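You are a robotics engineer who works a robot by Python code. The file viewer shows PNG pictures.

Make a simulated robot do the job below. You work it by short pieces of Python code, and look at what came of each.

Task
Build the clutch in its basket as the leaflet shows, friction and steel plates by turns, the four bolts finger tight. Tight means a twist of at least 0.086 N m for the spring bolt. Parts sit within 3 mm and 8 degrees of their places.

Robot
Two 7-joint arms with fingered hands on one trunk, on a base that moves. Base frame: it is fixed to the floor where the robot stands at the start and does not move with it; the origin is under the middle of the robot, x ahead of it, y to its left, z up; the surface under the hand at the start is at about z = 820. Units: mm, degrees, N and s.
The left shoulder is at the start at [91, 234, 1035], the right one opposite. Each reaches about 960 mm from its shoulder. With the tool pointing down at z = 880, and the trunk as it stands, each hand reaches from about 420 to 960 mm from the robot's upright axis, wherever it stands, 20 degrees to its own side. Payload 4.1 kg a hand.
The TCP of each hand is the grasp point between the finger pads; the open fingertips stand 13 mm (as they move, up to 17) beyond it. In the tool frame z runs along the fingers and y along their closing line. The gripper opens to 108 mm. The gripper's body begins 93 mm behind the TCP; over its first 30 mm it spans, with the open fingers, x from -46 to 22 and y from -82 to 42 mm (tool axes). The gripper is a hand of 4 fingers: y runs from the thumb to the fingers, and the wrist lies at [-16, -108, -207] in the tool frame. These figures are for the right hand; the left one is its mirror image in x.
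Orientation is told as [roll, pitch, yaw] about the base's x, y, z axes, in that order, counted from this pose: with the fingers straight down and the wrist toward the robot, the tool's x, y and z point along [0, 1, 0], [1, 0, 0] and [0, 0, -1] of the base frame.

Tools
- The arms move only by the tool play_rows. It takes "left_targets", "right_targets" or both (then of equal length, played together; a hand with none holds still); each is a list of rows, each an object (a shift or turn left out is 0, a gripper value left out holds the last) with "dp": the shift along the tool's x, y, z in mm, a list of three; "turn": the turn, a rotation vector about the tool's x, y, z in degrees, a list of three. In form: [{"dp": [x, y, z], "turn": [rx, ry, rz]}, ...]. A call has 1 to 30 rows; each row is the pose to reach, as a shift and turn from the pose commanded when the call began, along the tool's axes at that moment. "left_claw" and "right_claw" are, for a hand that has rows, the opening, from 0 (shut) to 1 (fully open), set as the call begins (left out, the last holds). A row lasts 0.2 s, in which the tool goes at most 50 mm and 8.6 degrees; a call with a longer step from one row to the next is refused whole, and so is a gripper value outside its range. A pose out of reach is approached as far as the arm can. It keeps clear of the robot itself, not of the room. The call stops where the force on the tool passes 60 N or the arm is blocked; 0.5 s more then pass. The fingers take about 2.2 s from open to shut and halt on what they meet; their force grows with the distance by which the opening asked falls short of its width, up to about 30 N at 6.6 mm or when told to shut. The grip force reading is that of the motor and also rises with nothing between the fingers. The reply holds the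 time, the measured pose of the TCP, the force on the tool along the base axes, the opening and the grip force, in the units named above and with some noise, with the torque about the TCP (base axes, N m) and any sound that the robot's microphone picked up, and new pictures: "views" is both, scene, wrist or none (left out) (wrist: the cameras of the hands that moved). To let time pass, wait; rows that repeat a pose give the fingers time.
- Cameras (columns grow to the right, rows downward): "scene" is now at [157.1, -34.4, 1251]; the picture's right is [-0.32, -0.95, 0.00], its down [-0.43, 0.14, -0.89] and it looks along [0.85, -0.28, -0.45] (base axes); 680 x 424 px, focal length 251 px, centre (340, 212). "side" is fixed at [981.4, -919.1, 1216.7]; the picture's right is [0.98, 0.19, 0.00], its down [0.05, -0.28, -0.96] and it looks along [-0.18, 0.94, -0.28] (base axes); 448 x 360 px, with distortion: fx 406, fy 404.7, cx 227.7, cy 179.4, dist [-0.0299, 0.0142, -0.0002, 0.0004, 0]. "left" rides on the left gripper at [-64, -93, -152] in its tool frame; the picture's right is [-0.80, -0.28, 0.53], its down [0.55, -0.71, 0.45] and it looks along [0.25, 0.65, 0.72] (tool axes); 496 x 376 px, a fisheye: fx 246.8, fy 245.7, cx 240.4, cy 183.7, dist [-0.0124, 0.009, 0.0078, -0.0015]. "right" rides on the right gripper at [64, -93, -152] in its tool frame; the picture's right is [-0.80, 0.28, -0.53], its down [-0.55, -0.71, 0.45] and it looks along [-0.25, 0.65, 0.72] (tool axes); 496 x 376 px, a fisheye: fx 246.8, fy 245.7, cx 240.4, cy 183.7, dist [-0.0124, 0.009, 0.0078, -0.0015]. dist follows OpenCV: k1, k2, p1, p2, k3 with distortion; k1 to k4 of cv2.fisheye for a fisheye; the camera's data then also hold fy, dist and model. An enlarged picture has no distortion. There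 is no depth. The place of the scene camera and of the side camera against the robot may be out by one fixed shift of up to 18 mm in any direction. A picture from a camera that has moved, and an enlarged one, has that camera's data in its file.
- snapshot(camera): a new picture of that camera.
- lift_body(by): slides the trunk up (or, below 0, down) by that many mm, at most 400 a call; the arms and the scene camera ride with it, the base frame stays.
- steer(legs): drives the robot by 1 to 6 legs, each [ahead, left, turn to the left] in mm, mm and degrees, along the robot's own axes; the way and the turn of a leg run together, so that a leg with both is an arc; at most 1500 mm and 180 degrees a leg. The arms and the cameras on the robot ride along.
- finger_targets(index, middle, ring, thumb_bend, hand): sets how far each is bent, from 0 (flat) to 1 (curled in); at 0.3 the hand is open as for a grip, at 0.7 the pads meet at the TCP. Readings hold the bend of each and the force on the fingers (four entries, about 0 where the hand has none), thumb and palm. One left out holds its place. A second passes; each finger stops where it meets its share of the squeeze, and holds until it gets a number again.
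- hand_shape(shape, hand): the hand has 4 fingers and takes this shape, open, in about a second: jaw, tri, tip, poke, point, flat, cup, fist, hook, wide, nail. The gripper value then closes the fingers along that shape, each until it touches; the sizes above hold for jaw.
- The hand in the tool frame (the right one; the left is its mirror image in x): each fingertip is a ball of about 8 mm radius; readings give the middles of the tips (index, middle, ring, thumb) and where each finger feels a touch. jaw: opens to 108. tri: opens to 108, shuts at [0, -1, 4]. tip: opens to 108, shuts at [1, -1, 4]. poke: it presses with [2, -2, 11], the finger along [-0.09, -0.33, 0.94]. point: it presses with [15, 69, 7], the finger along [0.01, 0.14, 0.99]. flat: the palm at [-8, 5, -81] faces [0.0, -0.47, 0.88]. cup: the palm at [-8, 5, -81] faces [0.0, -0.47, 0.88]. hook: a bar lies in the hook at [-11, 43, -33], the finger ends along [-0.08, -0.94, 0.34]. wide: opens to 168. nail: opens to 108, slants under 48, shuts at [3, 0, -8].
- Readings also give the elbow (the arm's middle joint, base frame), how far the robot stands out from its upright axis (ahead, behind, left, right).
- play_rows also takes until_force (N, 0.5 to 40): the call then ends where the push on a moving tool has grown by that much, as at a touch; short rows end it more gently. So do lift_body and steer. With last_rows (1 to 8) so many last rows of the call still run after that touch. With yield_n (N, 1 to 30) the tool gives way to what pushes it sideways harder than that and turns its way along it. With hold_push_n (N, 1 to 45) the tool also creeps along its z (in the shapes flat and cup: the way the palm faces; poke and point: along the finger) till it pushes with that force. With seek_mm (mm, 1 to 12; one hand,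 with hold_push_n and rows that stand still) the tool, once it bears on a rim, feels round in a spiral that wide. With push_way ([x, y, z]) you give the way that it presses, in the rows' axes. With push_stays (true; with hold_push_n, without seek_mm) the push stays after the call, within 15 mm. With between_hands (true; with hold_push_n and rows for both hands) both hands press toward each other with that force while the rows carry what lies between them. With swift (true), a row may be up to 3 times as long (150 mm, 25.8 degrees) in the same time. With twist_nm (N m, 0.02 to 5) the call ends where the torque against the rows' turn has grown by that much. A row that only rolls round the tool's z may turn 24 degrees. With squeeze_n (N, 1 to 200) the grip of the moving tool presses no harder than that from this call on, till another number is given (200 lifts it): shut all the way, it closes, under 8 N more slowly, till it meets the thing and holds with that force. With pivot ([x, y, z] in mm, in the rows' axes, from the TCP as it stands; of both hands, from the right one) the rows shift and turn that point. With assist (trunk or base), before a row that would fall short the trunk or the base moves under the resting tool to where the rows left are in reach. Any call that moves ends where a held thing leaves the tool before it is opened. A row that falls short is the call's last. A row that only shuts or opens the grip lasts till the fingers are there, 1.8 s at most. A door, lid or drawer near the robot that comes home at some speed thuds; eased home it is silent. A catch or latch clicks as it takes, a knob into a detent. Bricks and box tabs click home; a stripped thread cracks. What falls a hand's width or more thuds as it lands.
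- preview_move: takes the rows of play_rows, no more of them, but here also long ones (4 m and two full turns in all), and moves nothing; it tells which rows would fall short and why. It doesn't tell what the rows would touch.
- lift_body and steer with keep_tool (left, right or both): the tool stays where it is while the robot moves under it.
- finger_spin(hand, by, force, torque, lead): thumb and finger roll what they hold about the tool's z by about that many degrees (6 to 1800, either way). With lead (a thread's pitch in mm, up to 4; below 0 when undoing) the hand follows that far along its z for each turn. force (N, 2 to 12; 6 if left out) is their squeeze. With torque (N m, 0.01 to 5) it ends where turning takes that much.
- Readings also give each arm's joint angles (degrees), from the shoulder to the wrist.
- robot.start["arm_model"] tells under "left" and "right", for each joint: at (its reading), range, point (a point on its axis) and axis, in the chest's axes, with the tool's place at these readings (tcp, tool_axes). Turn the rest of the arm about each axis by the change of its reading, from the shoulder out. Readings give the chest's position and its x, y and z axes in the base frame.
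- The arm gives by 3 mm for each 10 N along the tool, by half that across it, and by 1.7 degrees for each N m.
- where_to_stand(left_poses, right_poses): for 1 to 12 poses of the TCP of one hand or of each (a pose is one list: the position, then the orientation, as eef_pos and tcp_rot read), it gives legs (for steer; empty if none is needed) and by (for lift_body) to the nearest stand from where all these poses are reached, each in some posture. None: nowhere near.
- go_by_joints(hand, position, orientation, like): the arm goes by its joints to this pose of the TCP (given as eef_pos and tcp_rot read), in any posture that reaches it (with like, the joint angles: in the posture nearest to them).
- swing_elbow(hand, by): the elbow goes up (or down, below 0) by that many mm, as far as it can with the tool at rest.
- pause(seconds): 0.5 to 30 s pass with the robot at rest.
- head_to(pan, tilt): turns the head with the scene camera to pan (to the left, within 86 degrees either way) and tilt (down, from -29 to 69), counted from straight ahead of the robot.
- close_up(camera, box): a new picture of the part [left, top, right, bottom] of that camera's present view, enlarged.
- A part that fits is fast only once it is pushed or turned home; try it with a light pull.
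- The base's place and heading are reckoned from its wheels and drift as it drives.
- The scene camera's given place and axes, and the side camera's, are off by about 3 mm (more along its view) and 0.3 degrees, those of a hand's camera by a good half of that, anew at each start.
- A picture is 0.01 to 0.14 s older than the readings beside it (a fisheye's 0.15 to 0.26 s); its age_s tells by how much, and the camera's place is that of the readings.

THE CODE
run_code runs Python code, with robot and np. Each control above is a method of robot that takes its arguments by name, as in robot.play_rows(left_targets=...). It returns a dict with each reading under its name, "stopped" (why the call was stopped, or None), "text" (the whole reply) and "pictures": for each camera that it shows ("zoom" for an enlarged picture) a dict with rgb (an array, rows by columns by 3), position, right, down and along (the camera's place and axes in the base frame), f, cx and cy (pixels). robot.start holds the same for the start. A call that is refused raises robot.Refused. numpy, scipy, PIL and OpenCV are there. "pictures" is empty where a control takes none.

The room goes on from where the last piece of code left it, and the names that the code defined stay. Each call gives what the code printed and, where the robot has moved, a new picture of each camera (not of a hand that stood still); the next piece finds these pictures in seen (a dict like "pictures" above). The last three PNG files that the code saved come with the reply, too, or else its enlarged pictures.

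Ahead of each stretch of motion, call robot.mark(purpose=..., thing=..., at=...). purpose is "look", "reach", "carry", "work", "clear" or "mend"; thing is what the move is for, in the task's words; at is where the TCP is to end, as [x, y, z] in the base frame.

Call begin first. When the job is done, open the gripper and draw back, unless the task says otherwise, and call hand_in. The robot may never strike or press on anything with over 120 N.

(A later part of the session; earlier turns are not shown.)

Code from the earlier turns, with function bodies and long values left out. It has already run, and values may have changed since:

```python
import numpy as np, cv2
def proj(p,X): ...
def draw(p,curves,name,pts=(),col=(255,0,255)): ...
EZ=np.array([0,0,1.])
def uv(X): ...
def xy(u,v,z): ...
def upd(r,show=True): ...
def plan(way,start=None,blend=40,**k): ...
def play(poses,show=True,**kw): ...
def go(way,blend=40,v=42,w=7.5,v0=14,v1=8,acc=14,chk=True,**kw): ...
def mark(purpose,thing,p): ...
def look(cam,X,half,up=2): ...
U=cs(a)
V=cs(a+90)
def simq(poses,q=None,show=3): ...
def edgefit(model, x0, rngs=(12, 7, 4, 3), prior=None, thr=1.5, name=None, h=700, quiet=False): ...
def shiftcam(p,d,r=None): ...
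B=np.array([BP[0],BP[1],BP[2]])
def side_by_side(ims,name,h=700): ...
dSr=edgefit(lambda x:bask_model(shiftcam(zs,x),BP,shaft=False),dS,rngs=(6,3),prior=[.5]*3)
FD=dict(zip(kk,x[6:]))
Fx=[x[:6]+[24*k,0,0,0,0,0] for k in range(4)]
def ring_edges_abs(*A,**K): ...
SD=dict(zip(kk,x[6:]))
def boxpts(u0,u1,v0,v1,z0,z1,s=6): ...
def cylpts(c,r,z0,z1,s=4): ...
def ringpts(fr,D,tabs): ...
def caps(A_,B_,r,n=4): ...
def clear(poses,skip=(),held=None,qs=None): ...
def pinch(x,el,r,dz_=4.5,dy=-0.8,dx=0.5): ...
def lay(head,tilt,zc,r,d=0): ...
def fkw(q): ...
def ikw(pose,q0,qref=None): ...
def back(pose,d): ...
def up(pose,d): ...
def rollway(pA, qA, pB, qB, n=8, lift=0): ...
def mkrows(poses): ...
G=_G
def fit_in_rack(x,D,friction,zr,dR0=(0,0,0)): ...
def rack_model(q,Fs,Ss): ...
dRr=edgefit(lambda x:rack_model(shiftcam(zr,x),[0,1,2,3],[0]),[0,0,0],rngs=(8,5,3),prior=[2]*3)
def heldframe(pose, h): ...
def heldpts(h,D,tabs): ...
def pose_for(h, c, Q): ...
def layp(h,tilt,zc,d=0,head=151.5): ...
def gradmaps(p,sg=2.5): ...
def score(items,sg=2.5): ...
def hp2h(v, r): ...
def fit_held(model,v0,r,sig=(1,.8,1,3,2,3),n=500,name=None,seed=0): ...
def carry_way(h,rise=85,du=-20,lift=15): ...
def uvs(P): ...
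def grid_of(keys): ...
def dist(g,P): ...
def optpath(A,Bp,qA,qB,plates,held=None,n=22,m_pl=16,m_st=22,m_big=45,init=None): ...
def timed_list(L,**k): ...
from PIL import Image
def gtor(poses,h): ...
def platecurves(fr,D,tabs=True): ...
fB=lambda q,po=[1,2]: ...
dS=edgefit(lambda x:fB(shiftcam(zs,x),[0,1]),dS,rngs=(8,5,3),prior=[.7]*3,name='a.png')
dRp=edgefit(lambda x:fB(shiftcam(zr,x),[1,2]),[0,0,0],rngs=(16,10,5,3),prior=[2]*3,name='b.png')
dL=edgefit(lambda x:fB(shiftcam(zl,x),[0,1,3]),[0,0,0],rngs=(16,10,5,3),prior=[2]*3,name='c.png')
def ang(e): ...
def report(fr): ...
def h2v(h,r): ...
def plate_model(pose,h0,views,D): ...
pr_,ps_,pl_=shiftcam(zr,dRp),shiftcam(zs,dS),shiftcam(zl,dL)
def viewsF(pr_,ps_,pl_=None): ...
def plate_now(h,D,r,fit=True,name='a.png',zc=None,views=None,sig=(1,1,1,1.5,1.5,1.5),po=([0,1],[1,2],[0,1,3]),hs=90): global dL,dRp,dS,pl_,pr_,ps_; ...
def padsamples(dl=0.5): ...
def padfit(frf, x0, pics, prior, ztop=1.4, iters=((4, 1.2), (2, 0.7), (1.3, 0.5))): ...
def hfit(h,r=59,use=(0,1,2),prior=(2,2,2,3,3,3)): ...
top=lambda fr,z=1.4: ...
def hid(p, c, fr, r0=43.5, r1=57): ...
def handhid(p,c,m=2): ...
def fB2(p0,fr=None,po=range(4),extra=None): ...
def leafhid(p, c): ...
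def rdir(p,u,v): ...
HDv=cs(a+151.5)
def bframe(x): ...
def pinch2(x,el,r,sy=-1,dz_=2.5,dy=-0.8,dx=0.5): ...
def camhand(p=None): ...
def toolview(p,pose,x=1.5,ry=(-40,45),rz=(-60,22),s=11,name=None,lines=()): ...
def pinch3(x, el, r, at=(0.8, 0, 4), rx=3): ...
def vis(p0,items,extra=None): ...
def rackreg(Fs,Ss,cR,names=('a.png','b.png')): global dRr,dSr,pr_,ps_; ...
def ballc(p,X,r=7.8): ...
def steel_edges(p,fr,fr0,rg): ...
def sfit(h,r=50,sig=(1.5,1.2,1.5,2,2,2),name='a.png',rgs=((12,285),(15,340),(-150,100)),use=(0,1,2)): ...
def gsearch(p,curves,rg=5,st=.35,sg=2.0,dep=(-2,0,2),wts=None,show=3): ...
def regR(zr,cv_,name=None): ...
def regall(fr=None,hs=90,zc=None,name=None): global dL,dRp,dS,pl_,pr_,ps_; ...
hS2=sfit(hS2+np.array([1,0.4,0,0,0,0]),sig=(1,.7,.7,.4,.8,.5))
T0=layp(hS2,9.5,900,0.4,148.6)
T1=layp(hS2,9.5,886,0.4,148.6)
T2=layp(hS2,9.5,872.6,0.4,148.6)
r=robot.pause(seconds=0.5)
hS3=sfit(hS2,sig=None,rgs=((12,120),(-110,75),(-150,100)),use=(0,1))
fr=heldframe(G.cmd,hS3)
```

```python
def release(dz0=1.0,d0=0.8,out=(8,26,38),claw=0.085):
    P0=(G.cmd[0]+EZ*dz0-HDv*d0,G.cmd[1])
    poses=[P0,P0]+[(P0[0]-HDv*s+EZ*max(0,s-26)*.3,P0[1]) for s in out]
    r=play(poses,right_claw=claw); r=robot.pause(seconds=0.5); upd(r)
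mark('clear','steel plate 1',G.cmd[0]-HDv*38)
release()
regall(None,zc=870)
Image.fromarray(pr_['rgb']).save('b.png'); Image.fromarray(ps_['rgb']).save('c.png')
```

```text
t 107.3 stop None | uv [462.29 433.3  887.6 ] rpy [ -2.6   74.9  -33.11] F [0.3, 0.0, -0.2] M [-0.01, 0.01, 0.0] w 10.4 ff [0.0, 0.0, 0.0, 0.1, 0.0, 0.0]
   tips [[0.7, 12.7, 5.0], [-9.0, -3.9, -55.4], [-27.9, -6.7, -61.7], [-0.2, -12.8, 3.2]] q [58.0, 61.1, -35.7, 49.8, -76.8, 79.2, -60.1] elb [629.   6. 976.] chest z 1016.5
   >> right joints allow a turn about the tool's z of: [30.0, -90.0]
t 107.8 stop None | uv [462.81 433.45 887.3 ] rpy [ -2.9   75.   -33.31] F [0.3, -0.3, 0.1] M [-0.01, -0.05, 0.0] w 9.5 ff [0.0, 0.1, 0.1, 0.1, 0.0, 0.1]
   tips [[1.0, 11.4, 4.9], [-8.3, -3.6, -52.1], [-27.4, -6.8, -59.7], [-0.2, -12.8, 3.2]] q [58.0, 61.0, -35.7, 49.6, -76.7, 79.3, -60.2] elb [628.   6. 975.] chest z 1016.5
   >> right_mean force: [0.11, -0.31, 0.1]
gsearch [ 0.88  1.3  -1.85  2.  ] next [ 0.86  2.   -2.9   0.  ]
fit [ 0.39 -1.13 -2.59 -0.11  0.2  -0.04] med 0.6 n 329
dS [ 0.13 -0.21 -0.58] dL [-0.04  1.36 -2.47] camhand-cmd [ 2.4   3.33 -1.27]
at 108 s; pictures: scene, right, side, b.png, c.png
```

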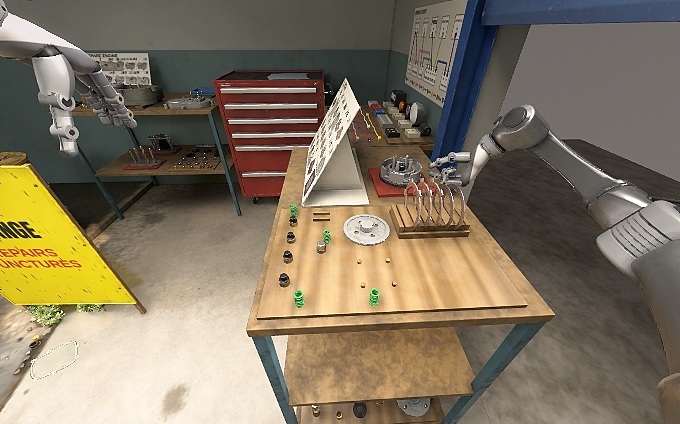

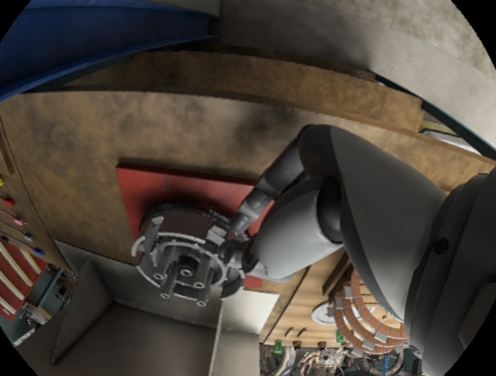

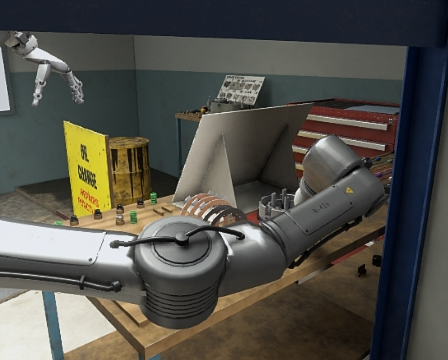

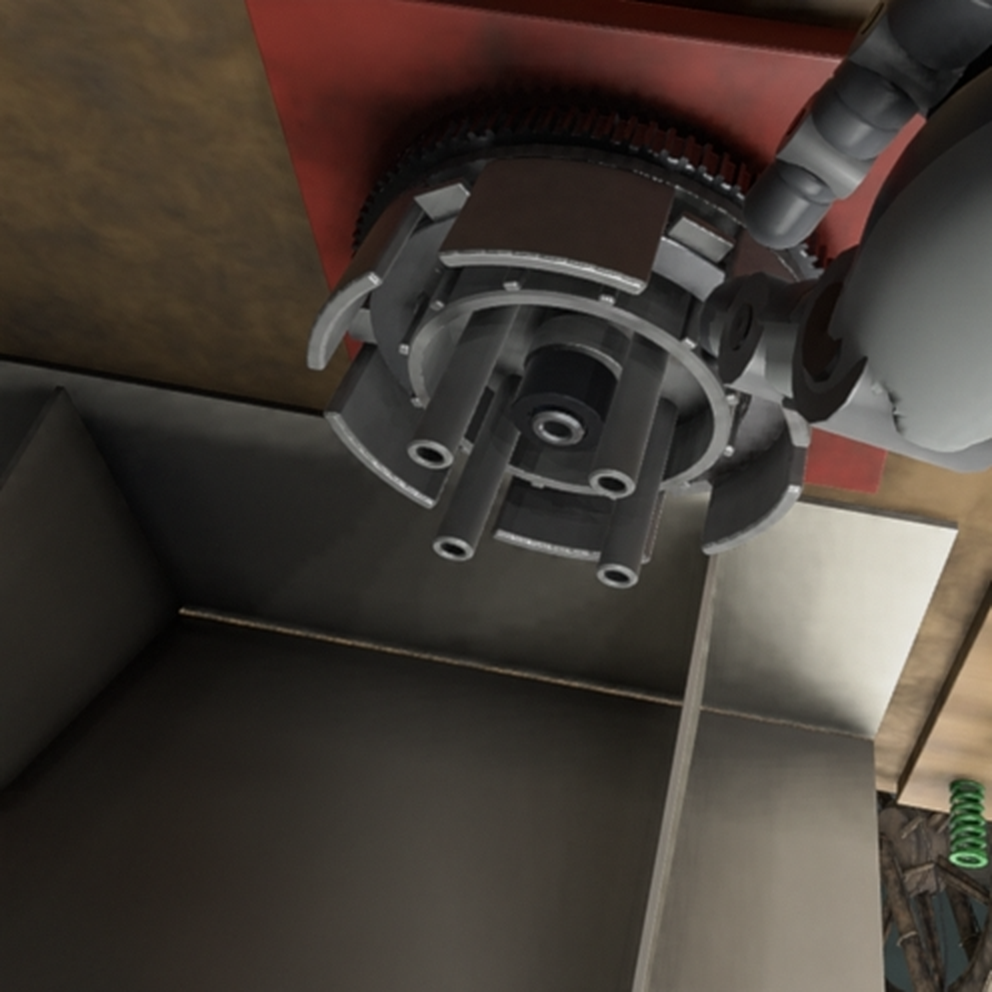

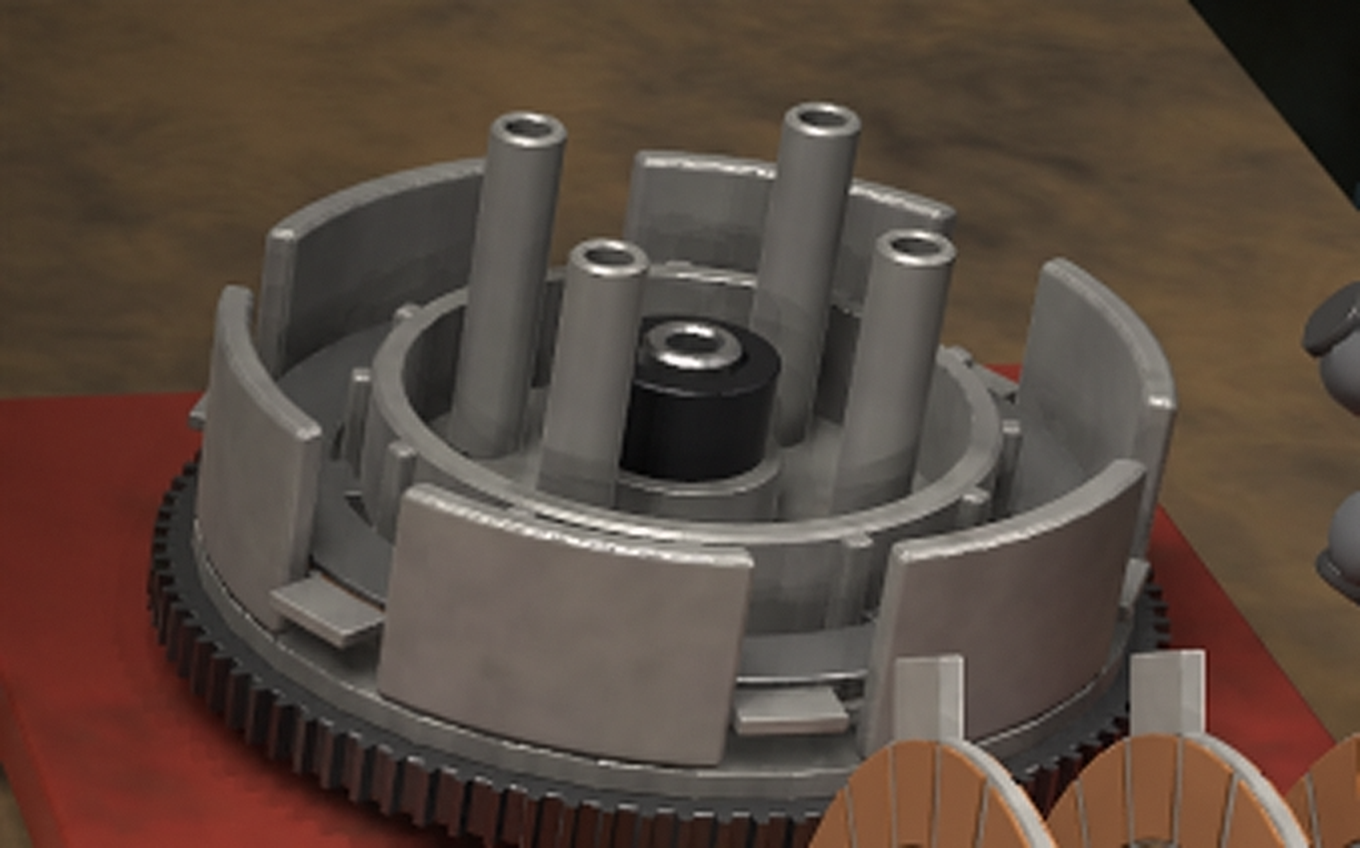

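```python
def fmt(c): return {k[0][:2]+'/'+k[1]:(float(v[0]),v[1]) for k,v in c.items()}
def hover_path(P,q0,pl,skip,v=55,w=13):
    hovS=back(P,24); q=np.array(G.r['right_joint angles'],float); pre=back(P,42)
    qS=simq([pre]*5,np.array(q0,float),show=0)[-1][0]
    A=(G.cmd[0]+EZ*22-HDv*2,G.cmd[1]); qA=simq([A]*4,q,show=0)[-1][0]
    path=optpath(A,pre,qA,qS,pl,None,m_pl=22,m_st=25,m_big=40,init=[np.r_[EZ*50-U*10,EZ*60-U*20,EZ*50-U*20,EZ*30-U*10,0,0,0,0,0]])
    poses=plan([A]+path[20::20]+[pre,hovS],blend=15,v=v,w=w,acc=18)
    o=simq(poses,show=0); print(len(poses),fmt(clear(poses,skip=skip,qs=[x[0] for x in o])),'end q',o[-1][0].round(),'max err',max(x[3] for x in o).round(2),'elb z',max(x[1][2] for x in o).round())
    print(np.array([uv(p) for p,R in poses]).round().tolist()); return poses
def rackreg(Fs,Ss,cR,names=('a.png','b.png')):
    global dRr,dSr,pr_,ps_
    zr=look('right',cR,75,2); zs=look('scene',cR,75,2)
    dRr=regR(zr,vis(zr,rack_model(zr,Fs,Ss)),names[0])
    cv2_=vis(zs,rack_model(zs,Fs,Ss)); dSr=edgefit(lambda x:[(shiftcam(zs,x),c) for c in cv2_],dSr,rngs=(10,5,3),prior=[1.2]*3,quiet=True)
    pr_,ps_=shiftcam(zr,dRr[:3],dRr[3:]),shiftcam(zs,dSr)
    ch=camhand(pr_); d=G.cmd[1].T@(ch[0]-G.cmd[0]); o=d-np.array([2.0,.8,1.0]); print('camhand - cmd',d,'offset',o,'dSr',dSr)
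    t=np.array(G.r['right_fingertips']); tI=G.cmd[0]+G.cmd[1]@(np.array([t[0,0],t[0,1],4])+o); tT=G.cmd[0]+G.cmd[1]@(np.array([t[3,0],t[3,1],3])+o)
    z2=shiftcam(look('scene',(tI+tT)/2-EZ*10,30,2),dSr); draw(z2,[ballc(z2,tI,7.5),ballc(z2,tT,7.5)]+vis(z2,rack_model(z2,Fs,Ss)),names[1])
    return o
PF=pinch3(Fx[1],60,59,at=(0.8,-2.3,4.5),rx=0)
poses=hover_path(PF,[58,80,-38,104,-74,58,122],['F2','F3','F4','S1','S2'],('F1','S3'))
```

```text
cost 3396 viol 0.3
14 {'ha/basket': (24.7, 0), 'ha/F2': (12.9, 13), 'ha/F3': (17.4, 13), 'ha/F4': (22.2, 5), 'ha/S1': (31.7, 3), 'ha/S2': (21.5, 3)} end q [ 57.  82. -37. 108. -73.  59. 124.] max err 0.0 elb z 1059.0
[[462.0, 432.0, 909.0], [453.0, 418.0, 924.0], [439.0, 399.0, 942.0], [425.0, 379.0, 959.0], [412.0, 358.0, 975.0], [400.0, 337.0, 987.0], [389.0, 316.0, 994.0], [379.0, 295.0, 996.0], [370.0, 274.0, 995.0], [363.0, 254.0, 992.0], [356.0, 233.0, 987.0], [350.0, 214.0, 983.0], [347.0, 202.0, 977.0], [347.0, 209.0, 963.0]]
at 108 s; pictures: none, as the robot has not moved
```

```python
mark('reach','friction plate 2',PF[0])
r=play(poses,swift=True)
r=robot.pause(seconds=0.5); upd(r)
oF=rackreg([1,2,3],[0,1],xy(375,235,905))
```

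```text
t 111.1 stop None | uv [347.62 209.58 961.8 ] rpy [-30.    -0.1  179.79] F [0.1, -0.5, 0.6] M [-0.03, -0.02, 0.02] w 9.5 ff [0.0, 0.1, 0.1, 0.0, 0.0, 0.1]
   tips [[1.0, 11.4, 4.9], [-9.3, -4.1, -50.7], [-27.4, -6.8, -59.7], [-0.2, -12.8, 3.2]] q [57.2, 82.9, -37.5, 108.6, -72.5, 58.5, 123.7] elb [ 703.  -86. 1056.] chest z 1016.5
   >> right joints allow a turn about the tool's z of: [30.0, -310.0]
t 111.6 stop None | uv [347.52 209.38 962.2 ] rpy [-30.    -0.1  179.69] F [0.3, 0.3, -0.2] M [-0.04, 0.01, 0.01] w 9.5 ff [0.0, 0.0, 0.0, 0.1, 0.0, 0.0]
   tips [[1.0, 11.4, 4.9], [-9.3, -4.1, -50.7], [-27.4, -6.8, -59.7], [-0.2, -12.8, 3.2]] q [57.2, 82.9, -37.5, 108.6, -72.5, 58.5, 123.6] elb [ 703.  -86. 1056.] chest z 1017.2
   >> right_mean force: [-0.06, 0.44, 0.29]
gsearch [ 0.87 -0.1  -0.8  -2.  ] next [ 0.85 -0.8   0.25  0.  ]
fit [-0.46 -1.11 -0.36  0.03  0.07 -0.15] med 0.52 n 328
camhand - cmd [ 5.21 -0.32  0.01] offset [ 3.21 -1.12 -0.99] dSr [-0.03 -0.3  -0.34]
at 112 s; pictures: scene, right, side, a.png, b.png
```

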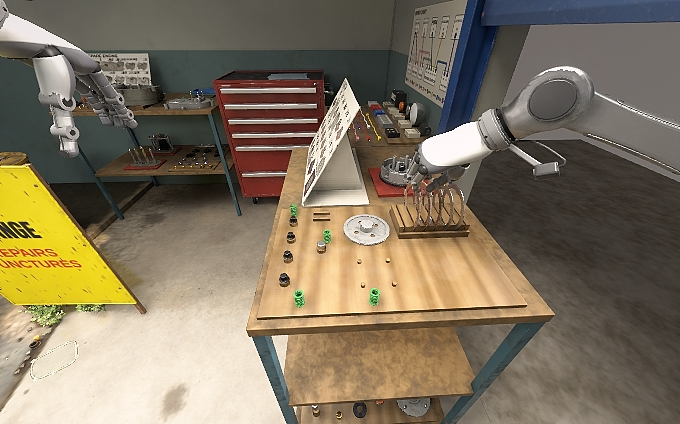

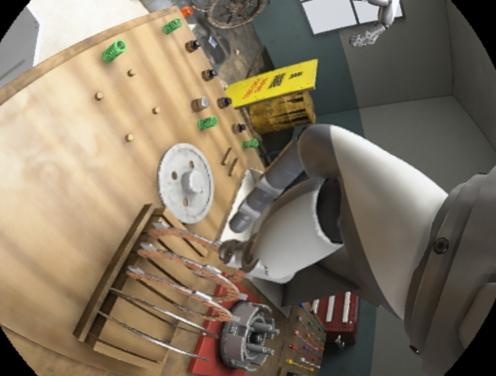

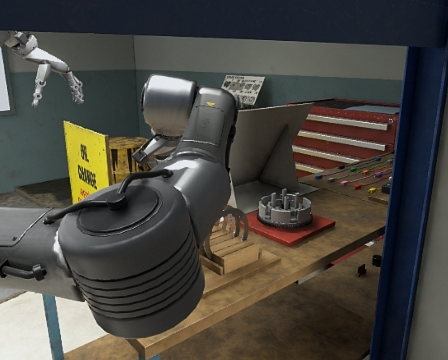

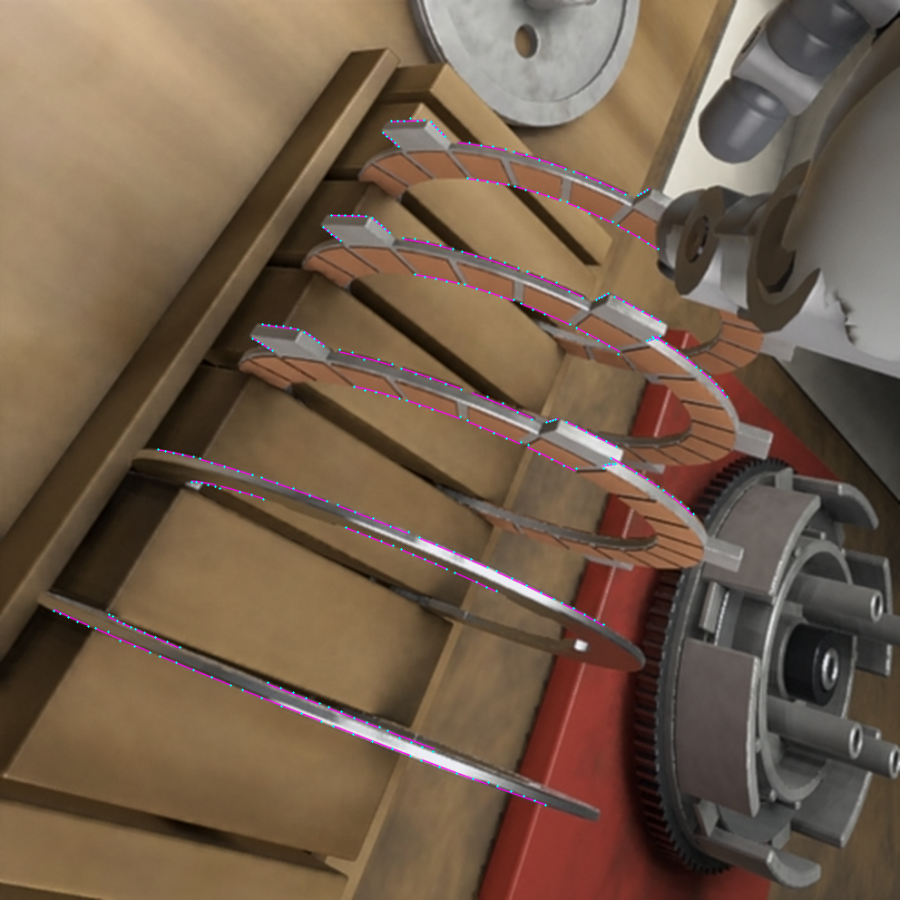

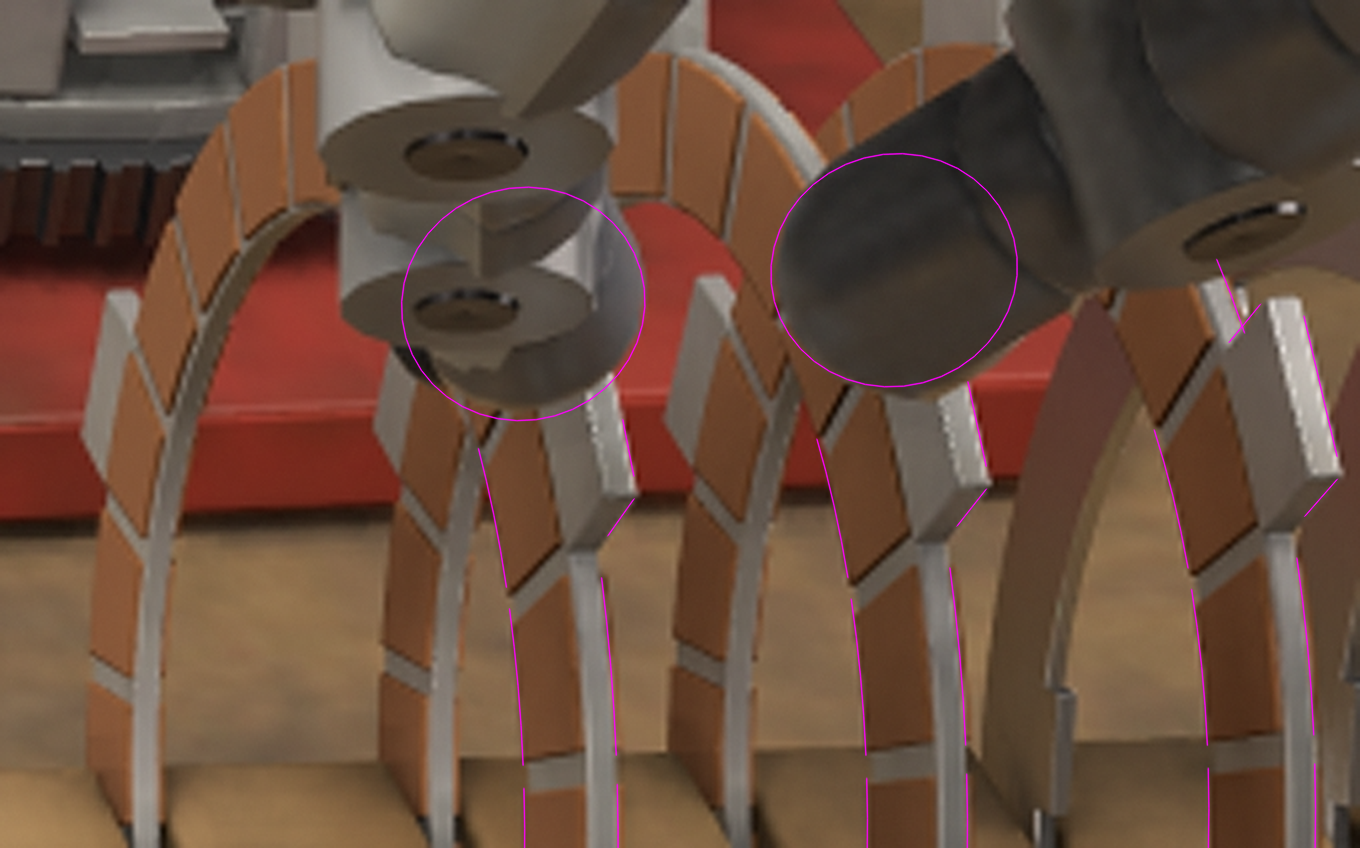

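```python
def grip(P,o,shift,sq,name):
    Pc=(P[0]-P[1]@o,P[1]); Pm=back(Pc,15); Pm=(Pm[0]-U*((Pm[0]-Pc[0])@U)*.6,Pm[1])
    mark('reach',name,Pc[0])
    r=go([Pm,Pc],blend=4,v=6,v0=4,v1=3,acc=3,until_force=5)
    if r['stopped'] is None and max(r['right_finger forces'])<1.5:
        Pg=(Pc[0]+Pc[1][:,1]*shift,Pc[1]); r=play([Pg]*2,right_claw=0,squeeze_n=sq)
    zs2=shiftcam(look('scene',Pc[0],45,1.5),dSr); zr2=look('right',Pc[0]+P[1][:,2]*35,70,1.7); side_by_side([zs2['rgb'],zr2['rgb']],'a.png',650)
grip(PF,oF*np.array([.9,1,1]),-1.1,22,'friction plate 2')
```

```text
t 113.2 stop None | uv [346.29 223.98 942.8 ] rpy [-30.    -0.1  179.69] F [-0.1, 0.1, -1.4] M [-0.01, 0.0, 0.0] w 9.5 ff [0.0, 0.0, 0.0, 0.1, 0.0, 0.1]
   tips [[1.0, 11.4, 4.9], [-9.3, -4.1, -50.7], [-27.4, -6.8, -59.7], [-0.2, -12.8, 3.2]] q [56.2, 80.8, -38.8, 106.6, -74.2, 57.3, 122.0] elb [ 698.  -75. 1044.] chest z 1017.2
   >> right joints allow a turn about the tool's z of: [30.0, -310.0]
t 114.1 stop None | uv [347.15 224.   942.7 ] rpy [-30.1   -0.1  179.69] F [0.5, 0.6, 0.3] M [0.02, 0.01, -0.04] w 0.0 ff [7.1, 0.1, 0.1, 0.0, 6.9, 0.0]
   tips [[2.0, 5.3, 4.8], [-9.9, -4.5, -52.4], [-27.4, -6.8, -59.7], [1.0, -9.0, 2.5]] q [56.0, 81.0, -38.7, 106.6, -73.9, 57.3, 121.7] elb [ 698.  -78. 1044.] chest z 1017.2
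   >> right_touch: [[2.5, 0.5, 4.5], -, -, [0.1, -2.3, 3.2]] | right joints allow a turn about the tool's z of: [30.0, -310.0]
at 114 s; pictures: scene, right, side, a.png
```

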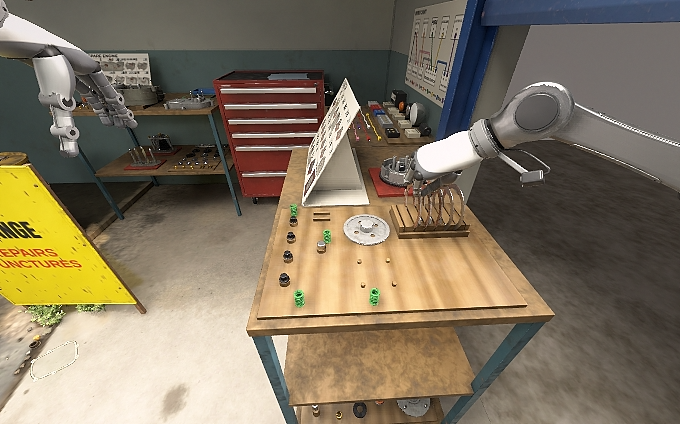

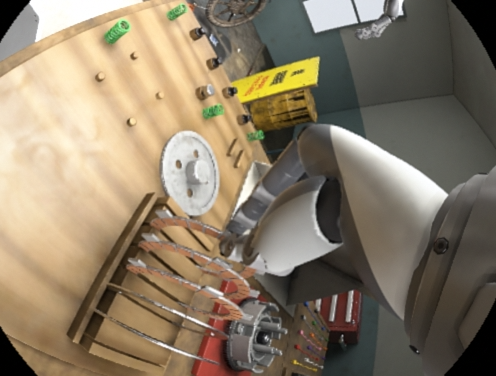

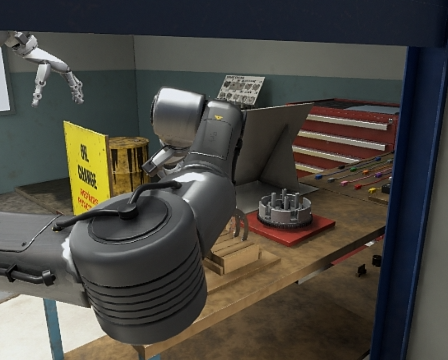

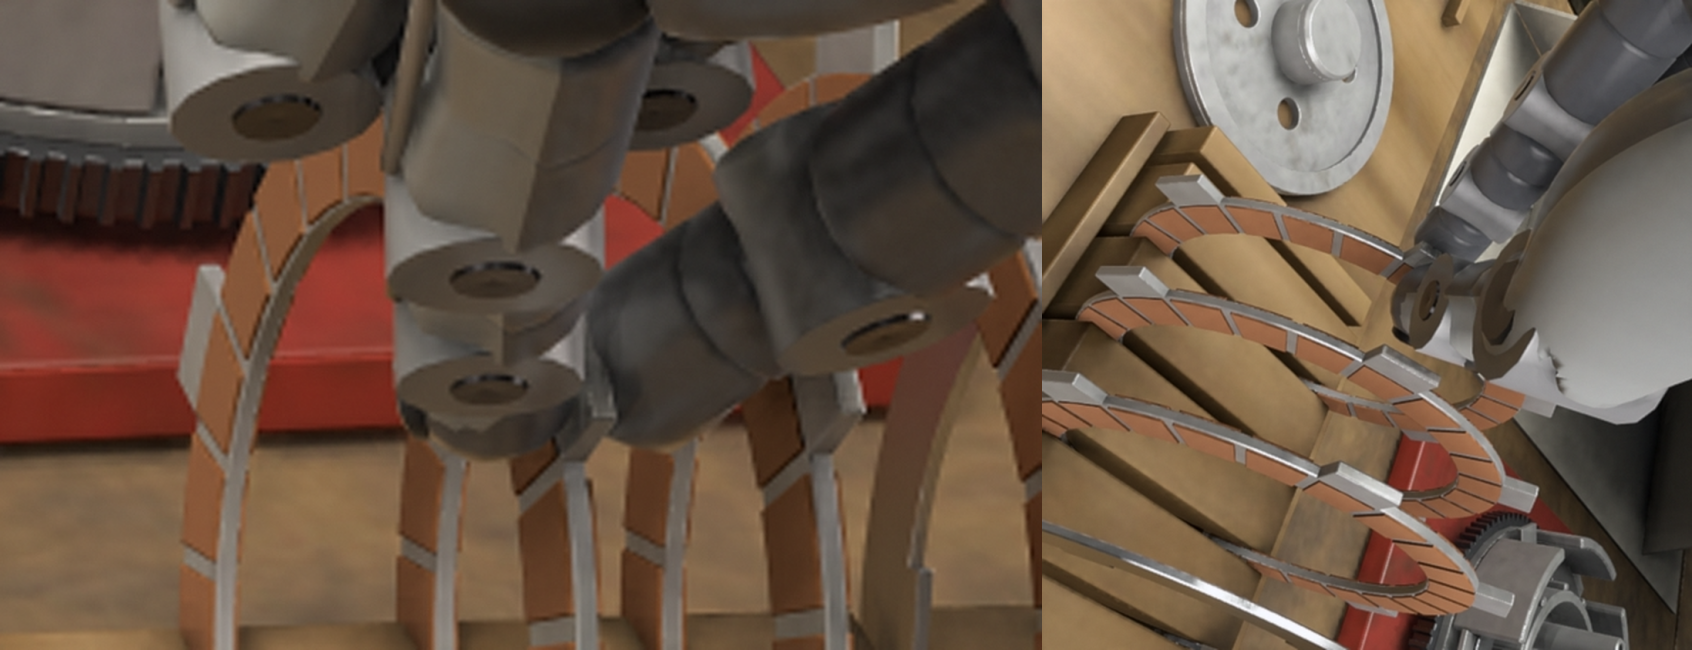

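```python
r_=robot.snapshot(camera='right'); print({k:v for k,v in r_.items() if 'finger' in k and k.startswith('right')}, r_.get('t'))
def carry_path(h,D,tabs,pl,skip,d0,tilt=9,zc=915,head=151.5,v=46,w=11):
    hp=heldpts(h,D,tabs); q=np.array(G.r['right_joint angles'],float)
    hov=layp(h,tilt,zc,0,head); pre=layp(h,tilt,zc+13,0,head); qH=simq([pre]*5,np.array([64.2,56.9,-34.5,41.1,-76.7,84.8,-65.6]),show=0)[-1][0]
    L1=(G.cmd[0]+EZ*44,G.cmd[1]); A=(G.cmd[0]+d0[0]*U+d0[1]*V+d0[2]*EZ,G.cmd[1]); qA=simq([L1,A,A,A],q,show=0)[-1][0]
    path=optpath(A,pre,qA,qH,pl,hp,m_pl=15,m_st=18,m_big=38,init=[np.r_[V*30+EZ*30,V*40+EZ*50,V*20+EZ*50,EZ*30,0,0,0,0,0]])
    poses=plan([L1,A]+path[20::20]+[pre,hov],blend=10,v=v,w=w,acc=10,v0=4)
    o=simq(poses,show=0); print(len(poses),fmt(clear(poses[3:],skip=skip,held=hp,qs=[x[0] for x in o[3:]])),'max err',max(x[3] for x in o).round(2),'elb z',max(x[1][2] for x in o).round())
    print(np.array([uv(p) for p,R in poses]).round().tolist()); print(gtor(poses,np.array(h))[:,1].round()); return poses
hF0=np.array([0.8,-0.6,60.4,2.6,0.8,-0.8])
poses=carry_path(hF0,FD,True,['F3','F4','S1','S2'],('F1','F2','S3'),[-10,62,84],zc=916)
```

```text
{} None
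cost 3188 viol 0.2
19 {'ha/basket': (21.4, 15), 'he/basket': (11.3, 15), 'he/F3': (15.7, 2), 'he/F4': (30.0, 3)} max err 0.0 elb z 1063.0
[[347.0, 224.0, 952.0], [347.0, 224.0, 971.0], [345.0, 236.0, 995.0], [340.0, 268.0, 1016.0], [341.0, 295.0, 1024.0], [349.0, 309.0, 1020.0], [357.0, 323.0, 1015.0], [365.0, 337.0, 1010.0], [373.0, 350.0, 1004.0], [380.0, 363.0, 998.0], [388.0, 376.0, 991.0], [396.0, 389.0, 984.0], [404.0, 401.0, 976.0], [412.0, 413.0, 968.0], [419.0, 425.0, 960.0], [427.0, 436.0, 952.0], [432.0, 444.0, 946.0], [436.0, 450.0, 940.0], [437.0, 451.0, 928.0]]
[30. 30. 30. 30. 33. 38. 41. 42. 42. 40. 37. 33. 28. 22. 16.  9.  5.  1.  1.]
at 114 s; pictures: none, as the robot has not moved
```

```python
def hfit(h,r=59,use=(0,1,2),prior=(2,2,2,3,3,3),rg=((15,280),(20,350),(-150,100)),iters=((6,1.8),(4,1.2),(2,.7),(1.3,.5))):
    pose=G.cmd; pics=[(pr_,rg[0]),(ps_,rg[1]),(pl_,rg[2])]
    v=padfit(lambda v:heldframe(pose,hp2h(v,r)),h2v(h,r),[pics[i] for i in use],np.array(prior,float),iters=iters); h=hp2h(v,r); report(heldframe(pose,h)); return h
def show3(fr,D,z,name='a.png'):
    ims=[]
    for p in (pr_,ps_):
        draw(p,platecurves(top(fr,z),D)+fB2(p,fr),'t.png'); ims.append(np.array(Image.open('t.png').convert('RGB')))
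    ims[0]=ims[0][50:750,200:900]; ims[1]=ims[1][:,130:1330]; side_by_side(ims,name,700)
mark('carry','friction plate 2',poses[-1][0])
r=play(poses,swift=True)
r=robot.pause(seconds=0.5); upd(r)
regall(heldframe(G.cmd,hF0),zc=898,hs=100)
h1=hfit(hF0); print(h1); show3(heldframe(G.cmd,h1),FD,1.4)
```

```text
t 118.6 stop None | uv [437.74 451.11 927.4 ] rpy [ -4.3   78.3  -32.31] F [-0.3, 0.0, -1.0] M [-0.03, -0.01, 0.01] w 0.0 ff [20.3, 0.1, 0.0, 0.0, 20.3, 0.1]
   tips [[1.9, 4.1, 4.0], [-9.7, -2.0, -62.7], [-27.0, -5.1, -70.5], [0.0, -6.6, 2.4]] q [63.6, 58.0, -36.2, 43.7, -75.2, 81.7, -62.8] elb [603.  32. 994.] chest z 1016.7
   >> right_touch: [[2.2, -0.2, 3.6], -, -, [2.1, -2.5, 2.2]] | right joints allow a turn about the tool's z of: [20.0, -100.0]
t 119.1 stop None | uv [437.54 451.21 927.4 ] rpy [ -4.5   78.2  -32.41] F [-0.9, 0.0, -0.3] M [0.01, 0.01, -0.01] w 0.0 ff [20.9, 0.1, 0.0, 0.0, 20.6, 0.0]
   tips [[1.9, 4.1, 4.0], [-9.7, -2.0, -62.7], [-27.0, -5.1, -70.5], [0.0, -6.6, 2.4]] q [63.6, 58.0, -36.2, 43.7, -75.2, 81.7, -62.8] elb [603.  32. 994.] chest z 1016.7
   >> right_mean force: [-0.01, 0.11, -0.15] | right_touch: [[2.1, 0.2, 3.0], -, -, [1.8, -2.4, 3.2]]
gsearch [ 0.81  2.   -2.2   0.  ] next [ 0.79  0.95 -1.15  2.  ]
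fit [ 0.07 -1.21 -2.45 -0.05  0.12 -0.06] med 0.44 n 181
dS [ 0.41 -0.   -0.45] dL [-0.01  1.43 -2.36] camhand-cmd [ 2.91  4.45 -0.77]
padfit [ 3.61  1.16  0.48  5.85  0.76 -3.11] 329.5
centre: far -0.31 side -3.51 z 920.37 | e1 az 331.63 | tilt far-down 5.72 side-down 2.28
[ 4.23 -4.87 59.17  5.85  0.76 -3.11]
at 119 s; pictures: scene, right, side, t.png, a.png
```

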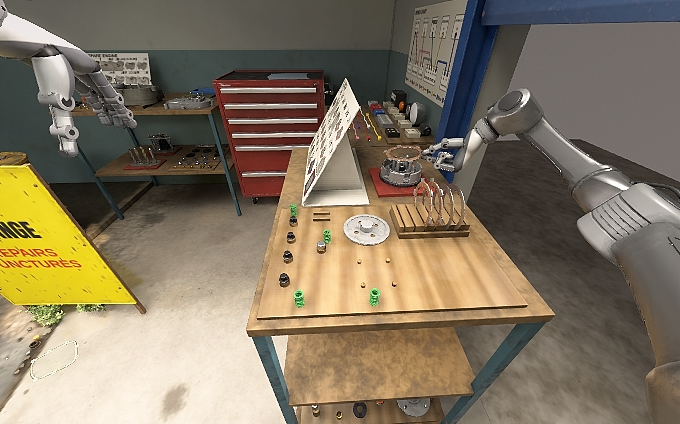

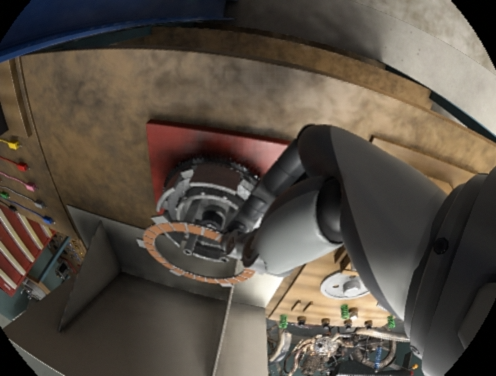

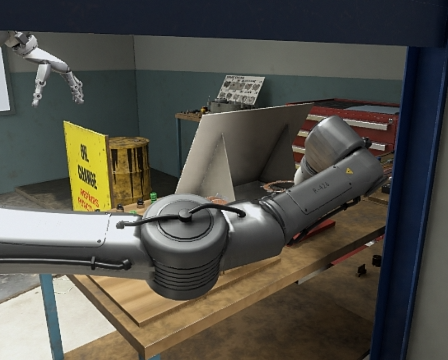

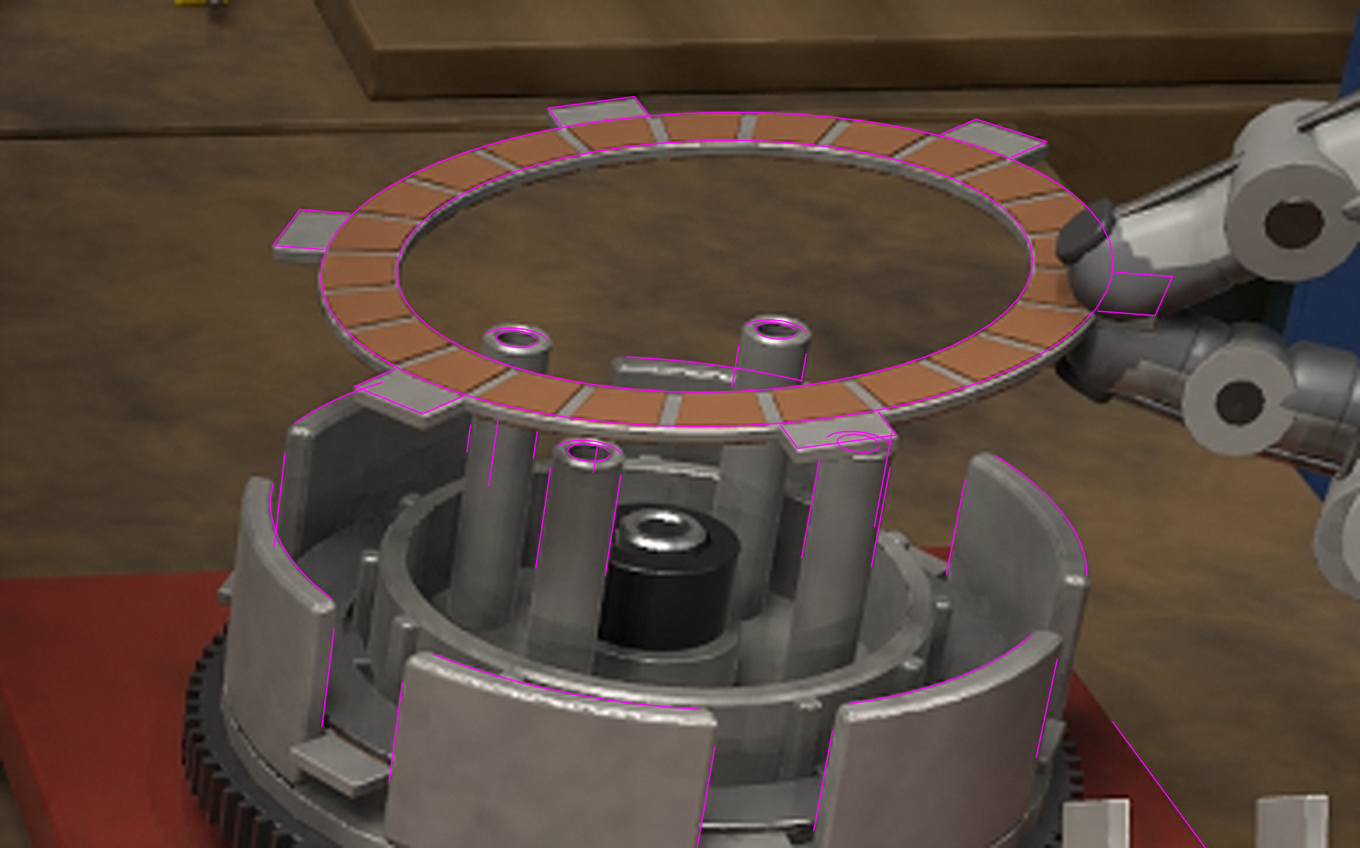

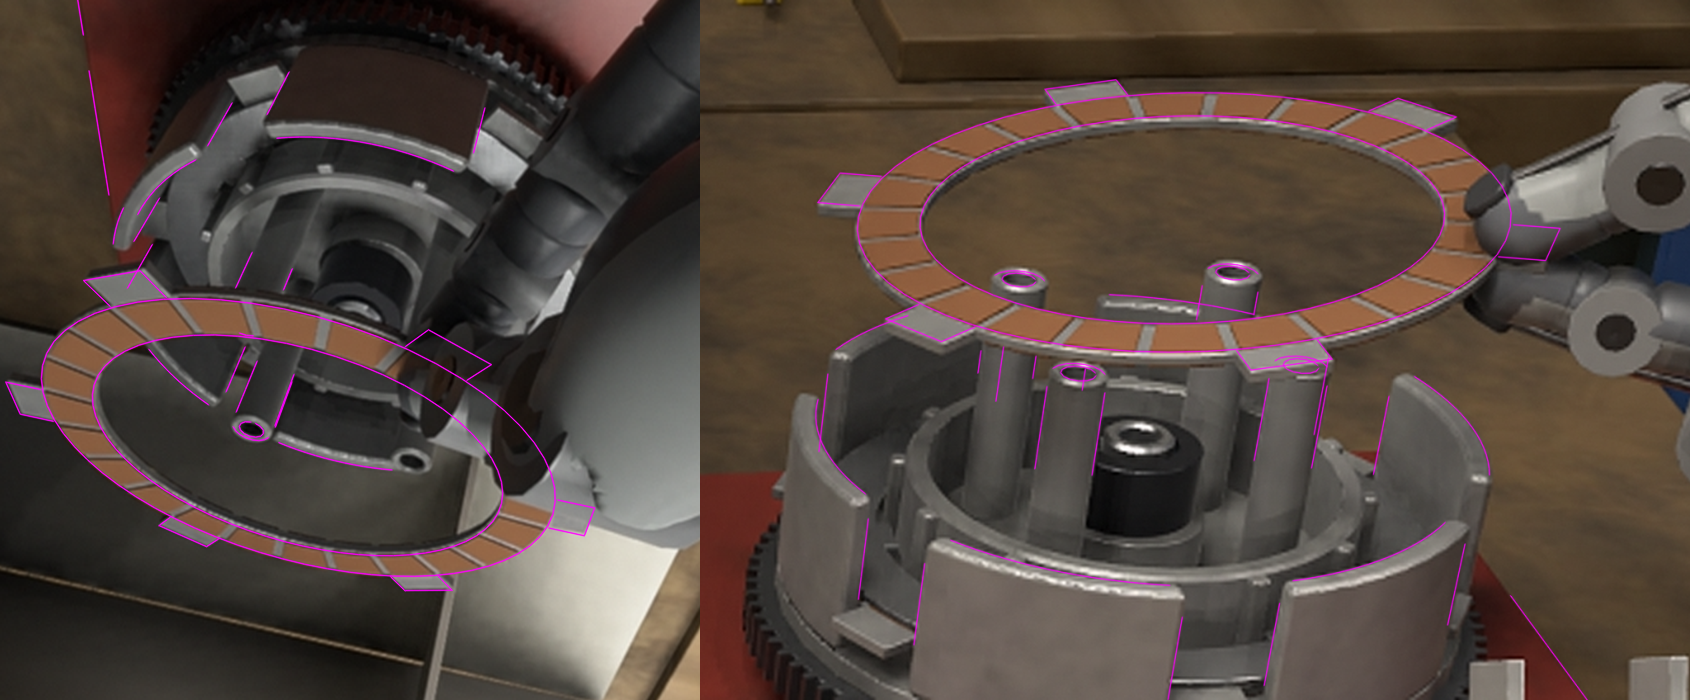

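```python
def show3(fr,D,z,name='a.png',bas=True):
    ims=[]
    for p in (pr_,ps_):
        im=p['rgb'].copy()
        for c in platecurves(top(fr,z),D)+(fB2(p,fr) if bas else []): cv2.polylines(im,[np.round(proj(p,c)*16).astype(np.int32)],False,(255,0,255),1,cv2.LINE_AA,4)
        ims.append(im)
    ims[0]=ims[0][50:750,200:900]; ims[1]=ims[1][:,130:1330]; side_by_side(ims,name,700)
def lower(h,tilt,zc,d,head,name):
    T0=layp(h,tilt,902,d,head); T1=layp(h,tilt,888,d,head); T2=layp(h,tilt,zc,d,head)
    mark('carry',name,T2[0])
    r=go([T0,T1,T2],blend=5,v=5.5,v0=4,v1=3,acc=3,until_force=5)
    r=robot.pause(seconds=0.5); upd(r); regall(heldframe(G.cmd,h),zc=878)
lower(h1,9,873.4,-0.3,151.7,'friction plate 2')
h2=hfit(h1,rg=((15,280),(-80,200),(-150,100)),iters=((3,1),(2,.7),(1.3,.5))); show3(heldframe(G.cmd,h2),FD,1.4)
```

```text
t 121.5 stop None | uv [435.08 447.99 882.8 ] rpy [-12.6   74.5  -40.41] F [1.2, 1.4, 0.5] M [0.01, -0.02, -0.02] w 0.0 ff [21.9, 0.0, 0.1, 0.0, 20.5, 0.0]
   tips [[1.9, 4.1, 4.0], [-9.7, -2.0, -62.7], [-27.0, -5.1, -70.5], [0.0, -6.6, 2.4]] q [62.3, 56.7, -38.2, 42.7, -76.2, 81.9, -62.6] elb [598.  31. 979.] chest z 1016.7
   >> right_touch: [[0.7, -0.3, 4.3], -, -, [2.7, -2.2, 3.4]] | right joints allow a turn about the tool's z of: [20.0, -100.0]
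t 122.0 stop None | uv [434.7  448.33 883.5 ] rpy [-12.6   74.5  -40.41] F [0.5, 0.3, -1.0] M [0.0, 0.01, 0.0] w 0.0 ff [21.4, 0.1, 0.0, 0.1, 20.4, 0.2]
   tips [[1.9, 4.1, 4.0], [-9.7, -2.0, -62.7], [-27.0, -5.1, -70.5], [0.0, -6.6, 2.4]] q [62.4, 56.5, -38.3, 42.6, -76.2, 81.9, -62.7] elb [598.  30. 980.] chest z 1016.7
   >> right_mean force: [0.67, 0.63, -0.1] | right_touch: [[2.2, -0.1, 4.4], -, -, [1.7, -1.6, 2.8]]
gsearch [ 0.87  2.   -1.5   2.  ] next [ 0.87  2.35 -2.55  0.  ]
fit [ 0.06 -1.91 -2.89  0.01  0.22 -0.04] med 0.63 n 296
dS [ 0.4   0.04 -0.59] dL [ 0.22  1.48 -2.38] camhand-cmd [ 2.87  4.31 -0.22]
padfit [ 2.52  0.97  0.86  5.64  0.82 -2.93] 159.8
centre: far 0.07 side 1.02 z 873.34 | e1 az 331.63 | tilt far-down 9.17 side-down -0.14
at 122 s; pictures: scene, right, side, a.png
```

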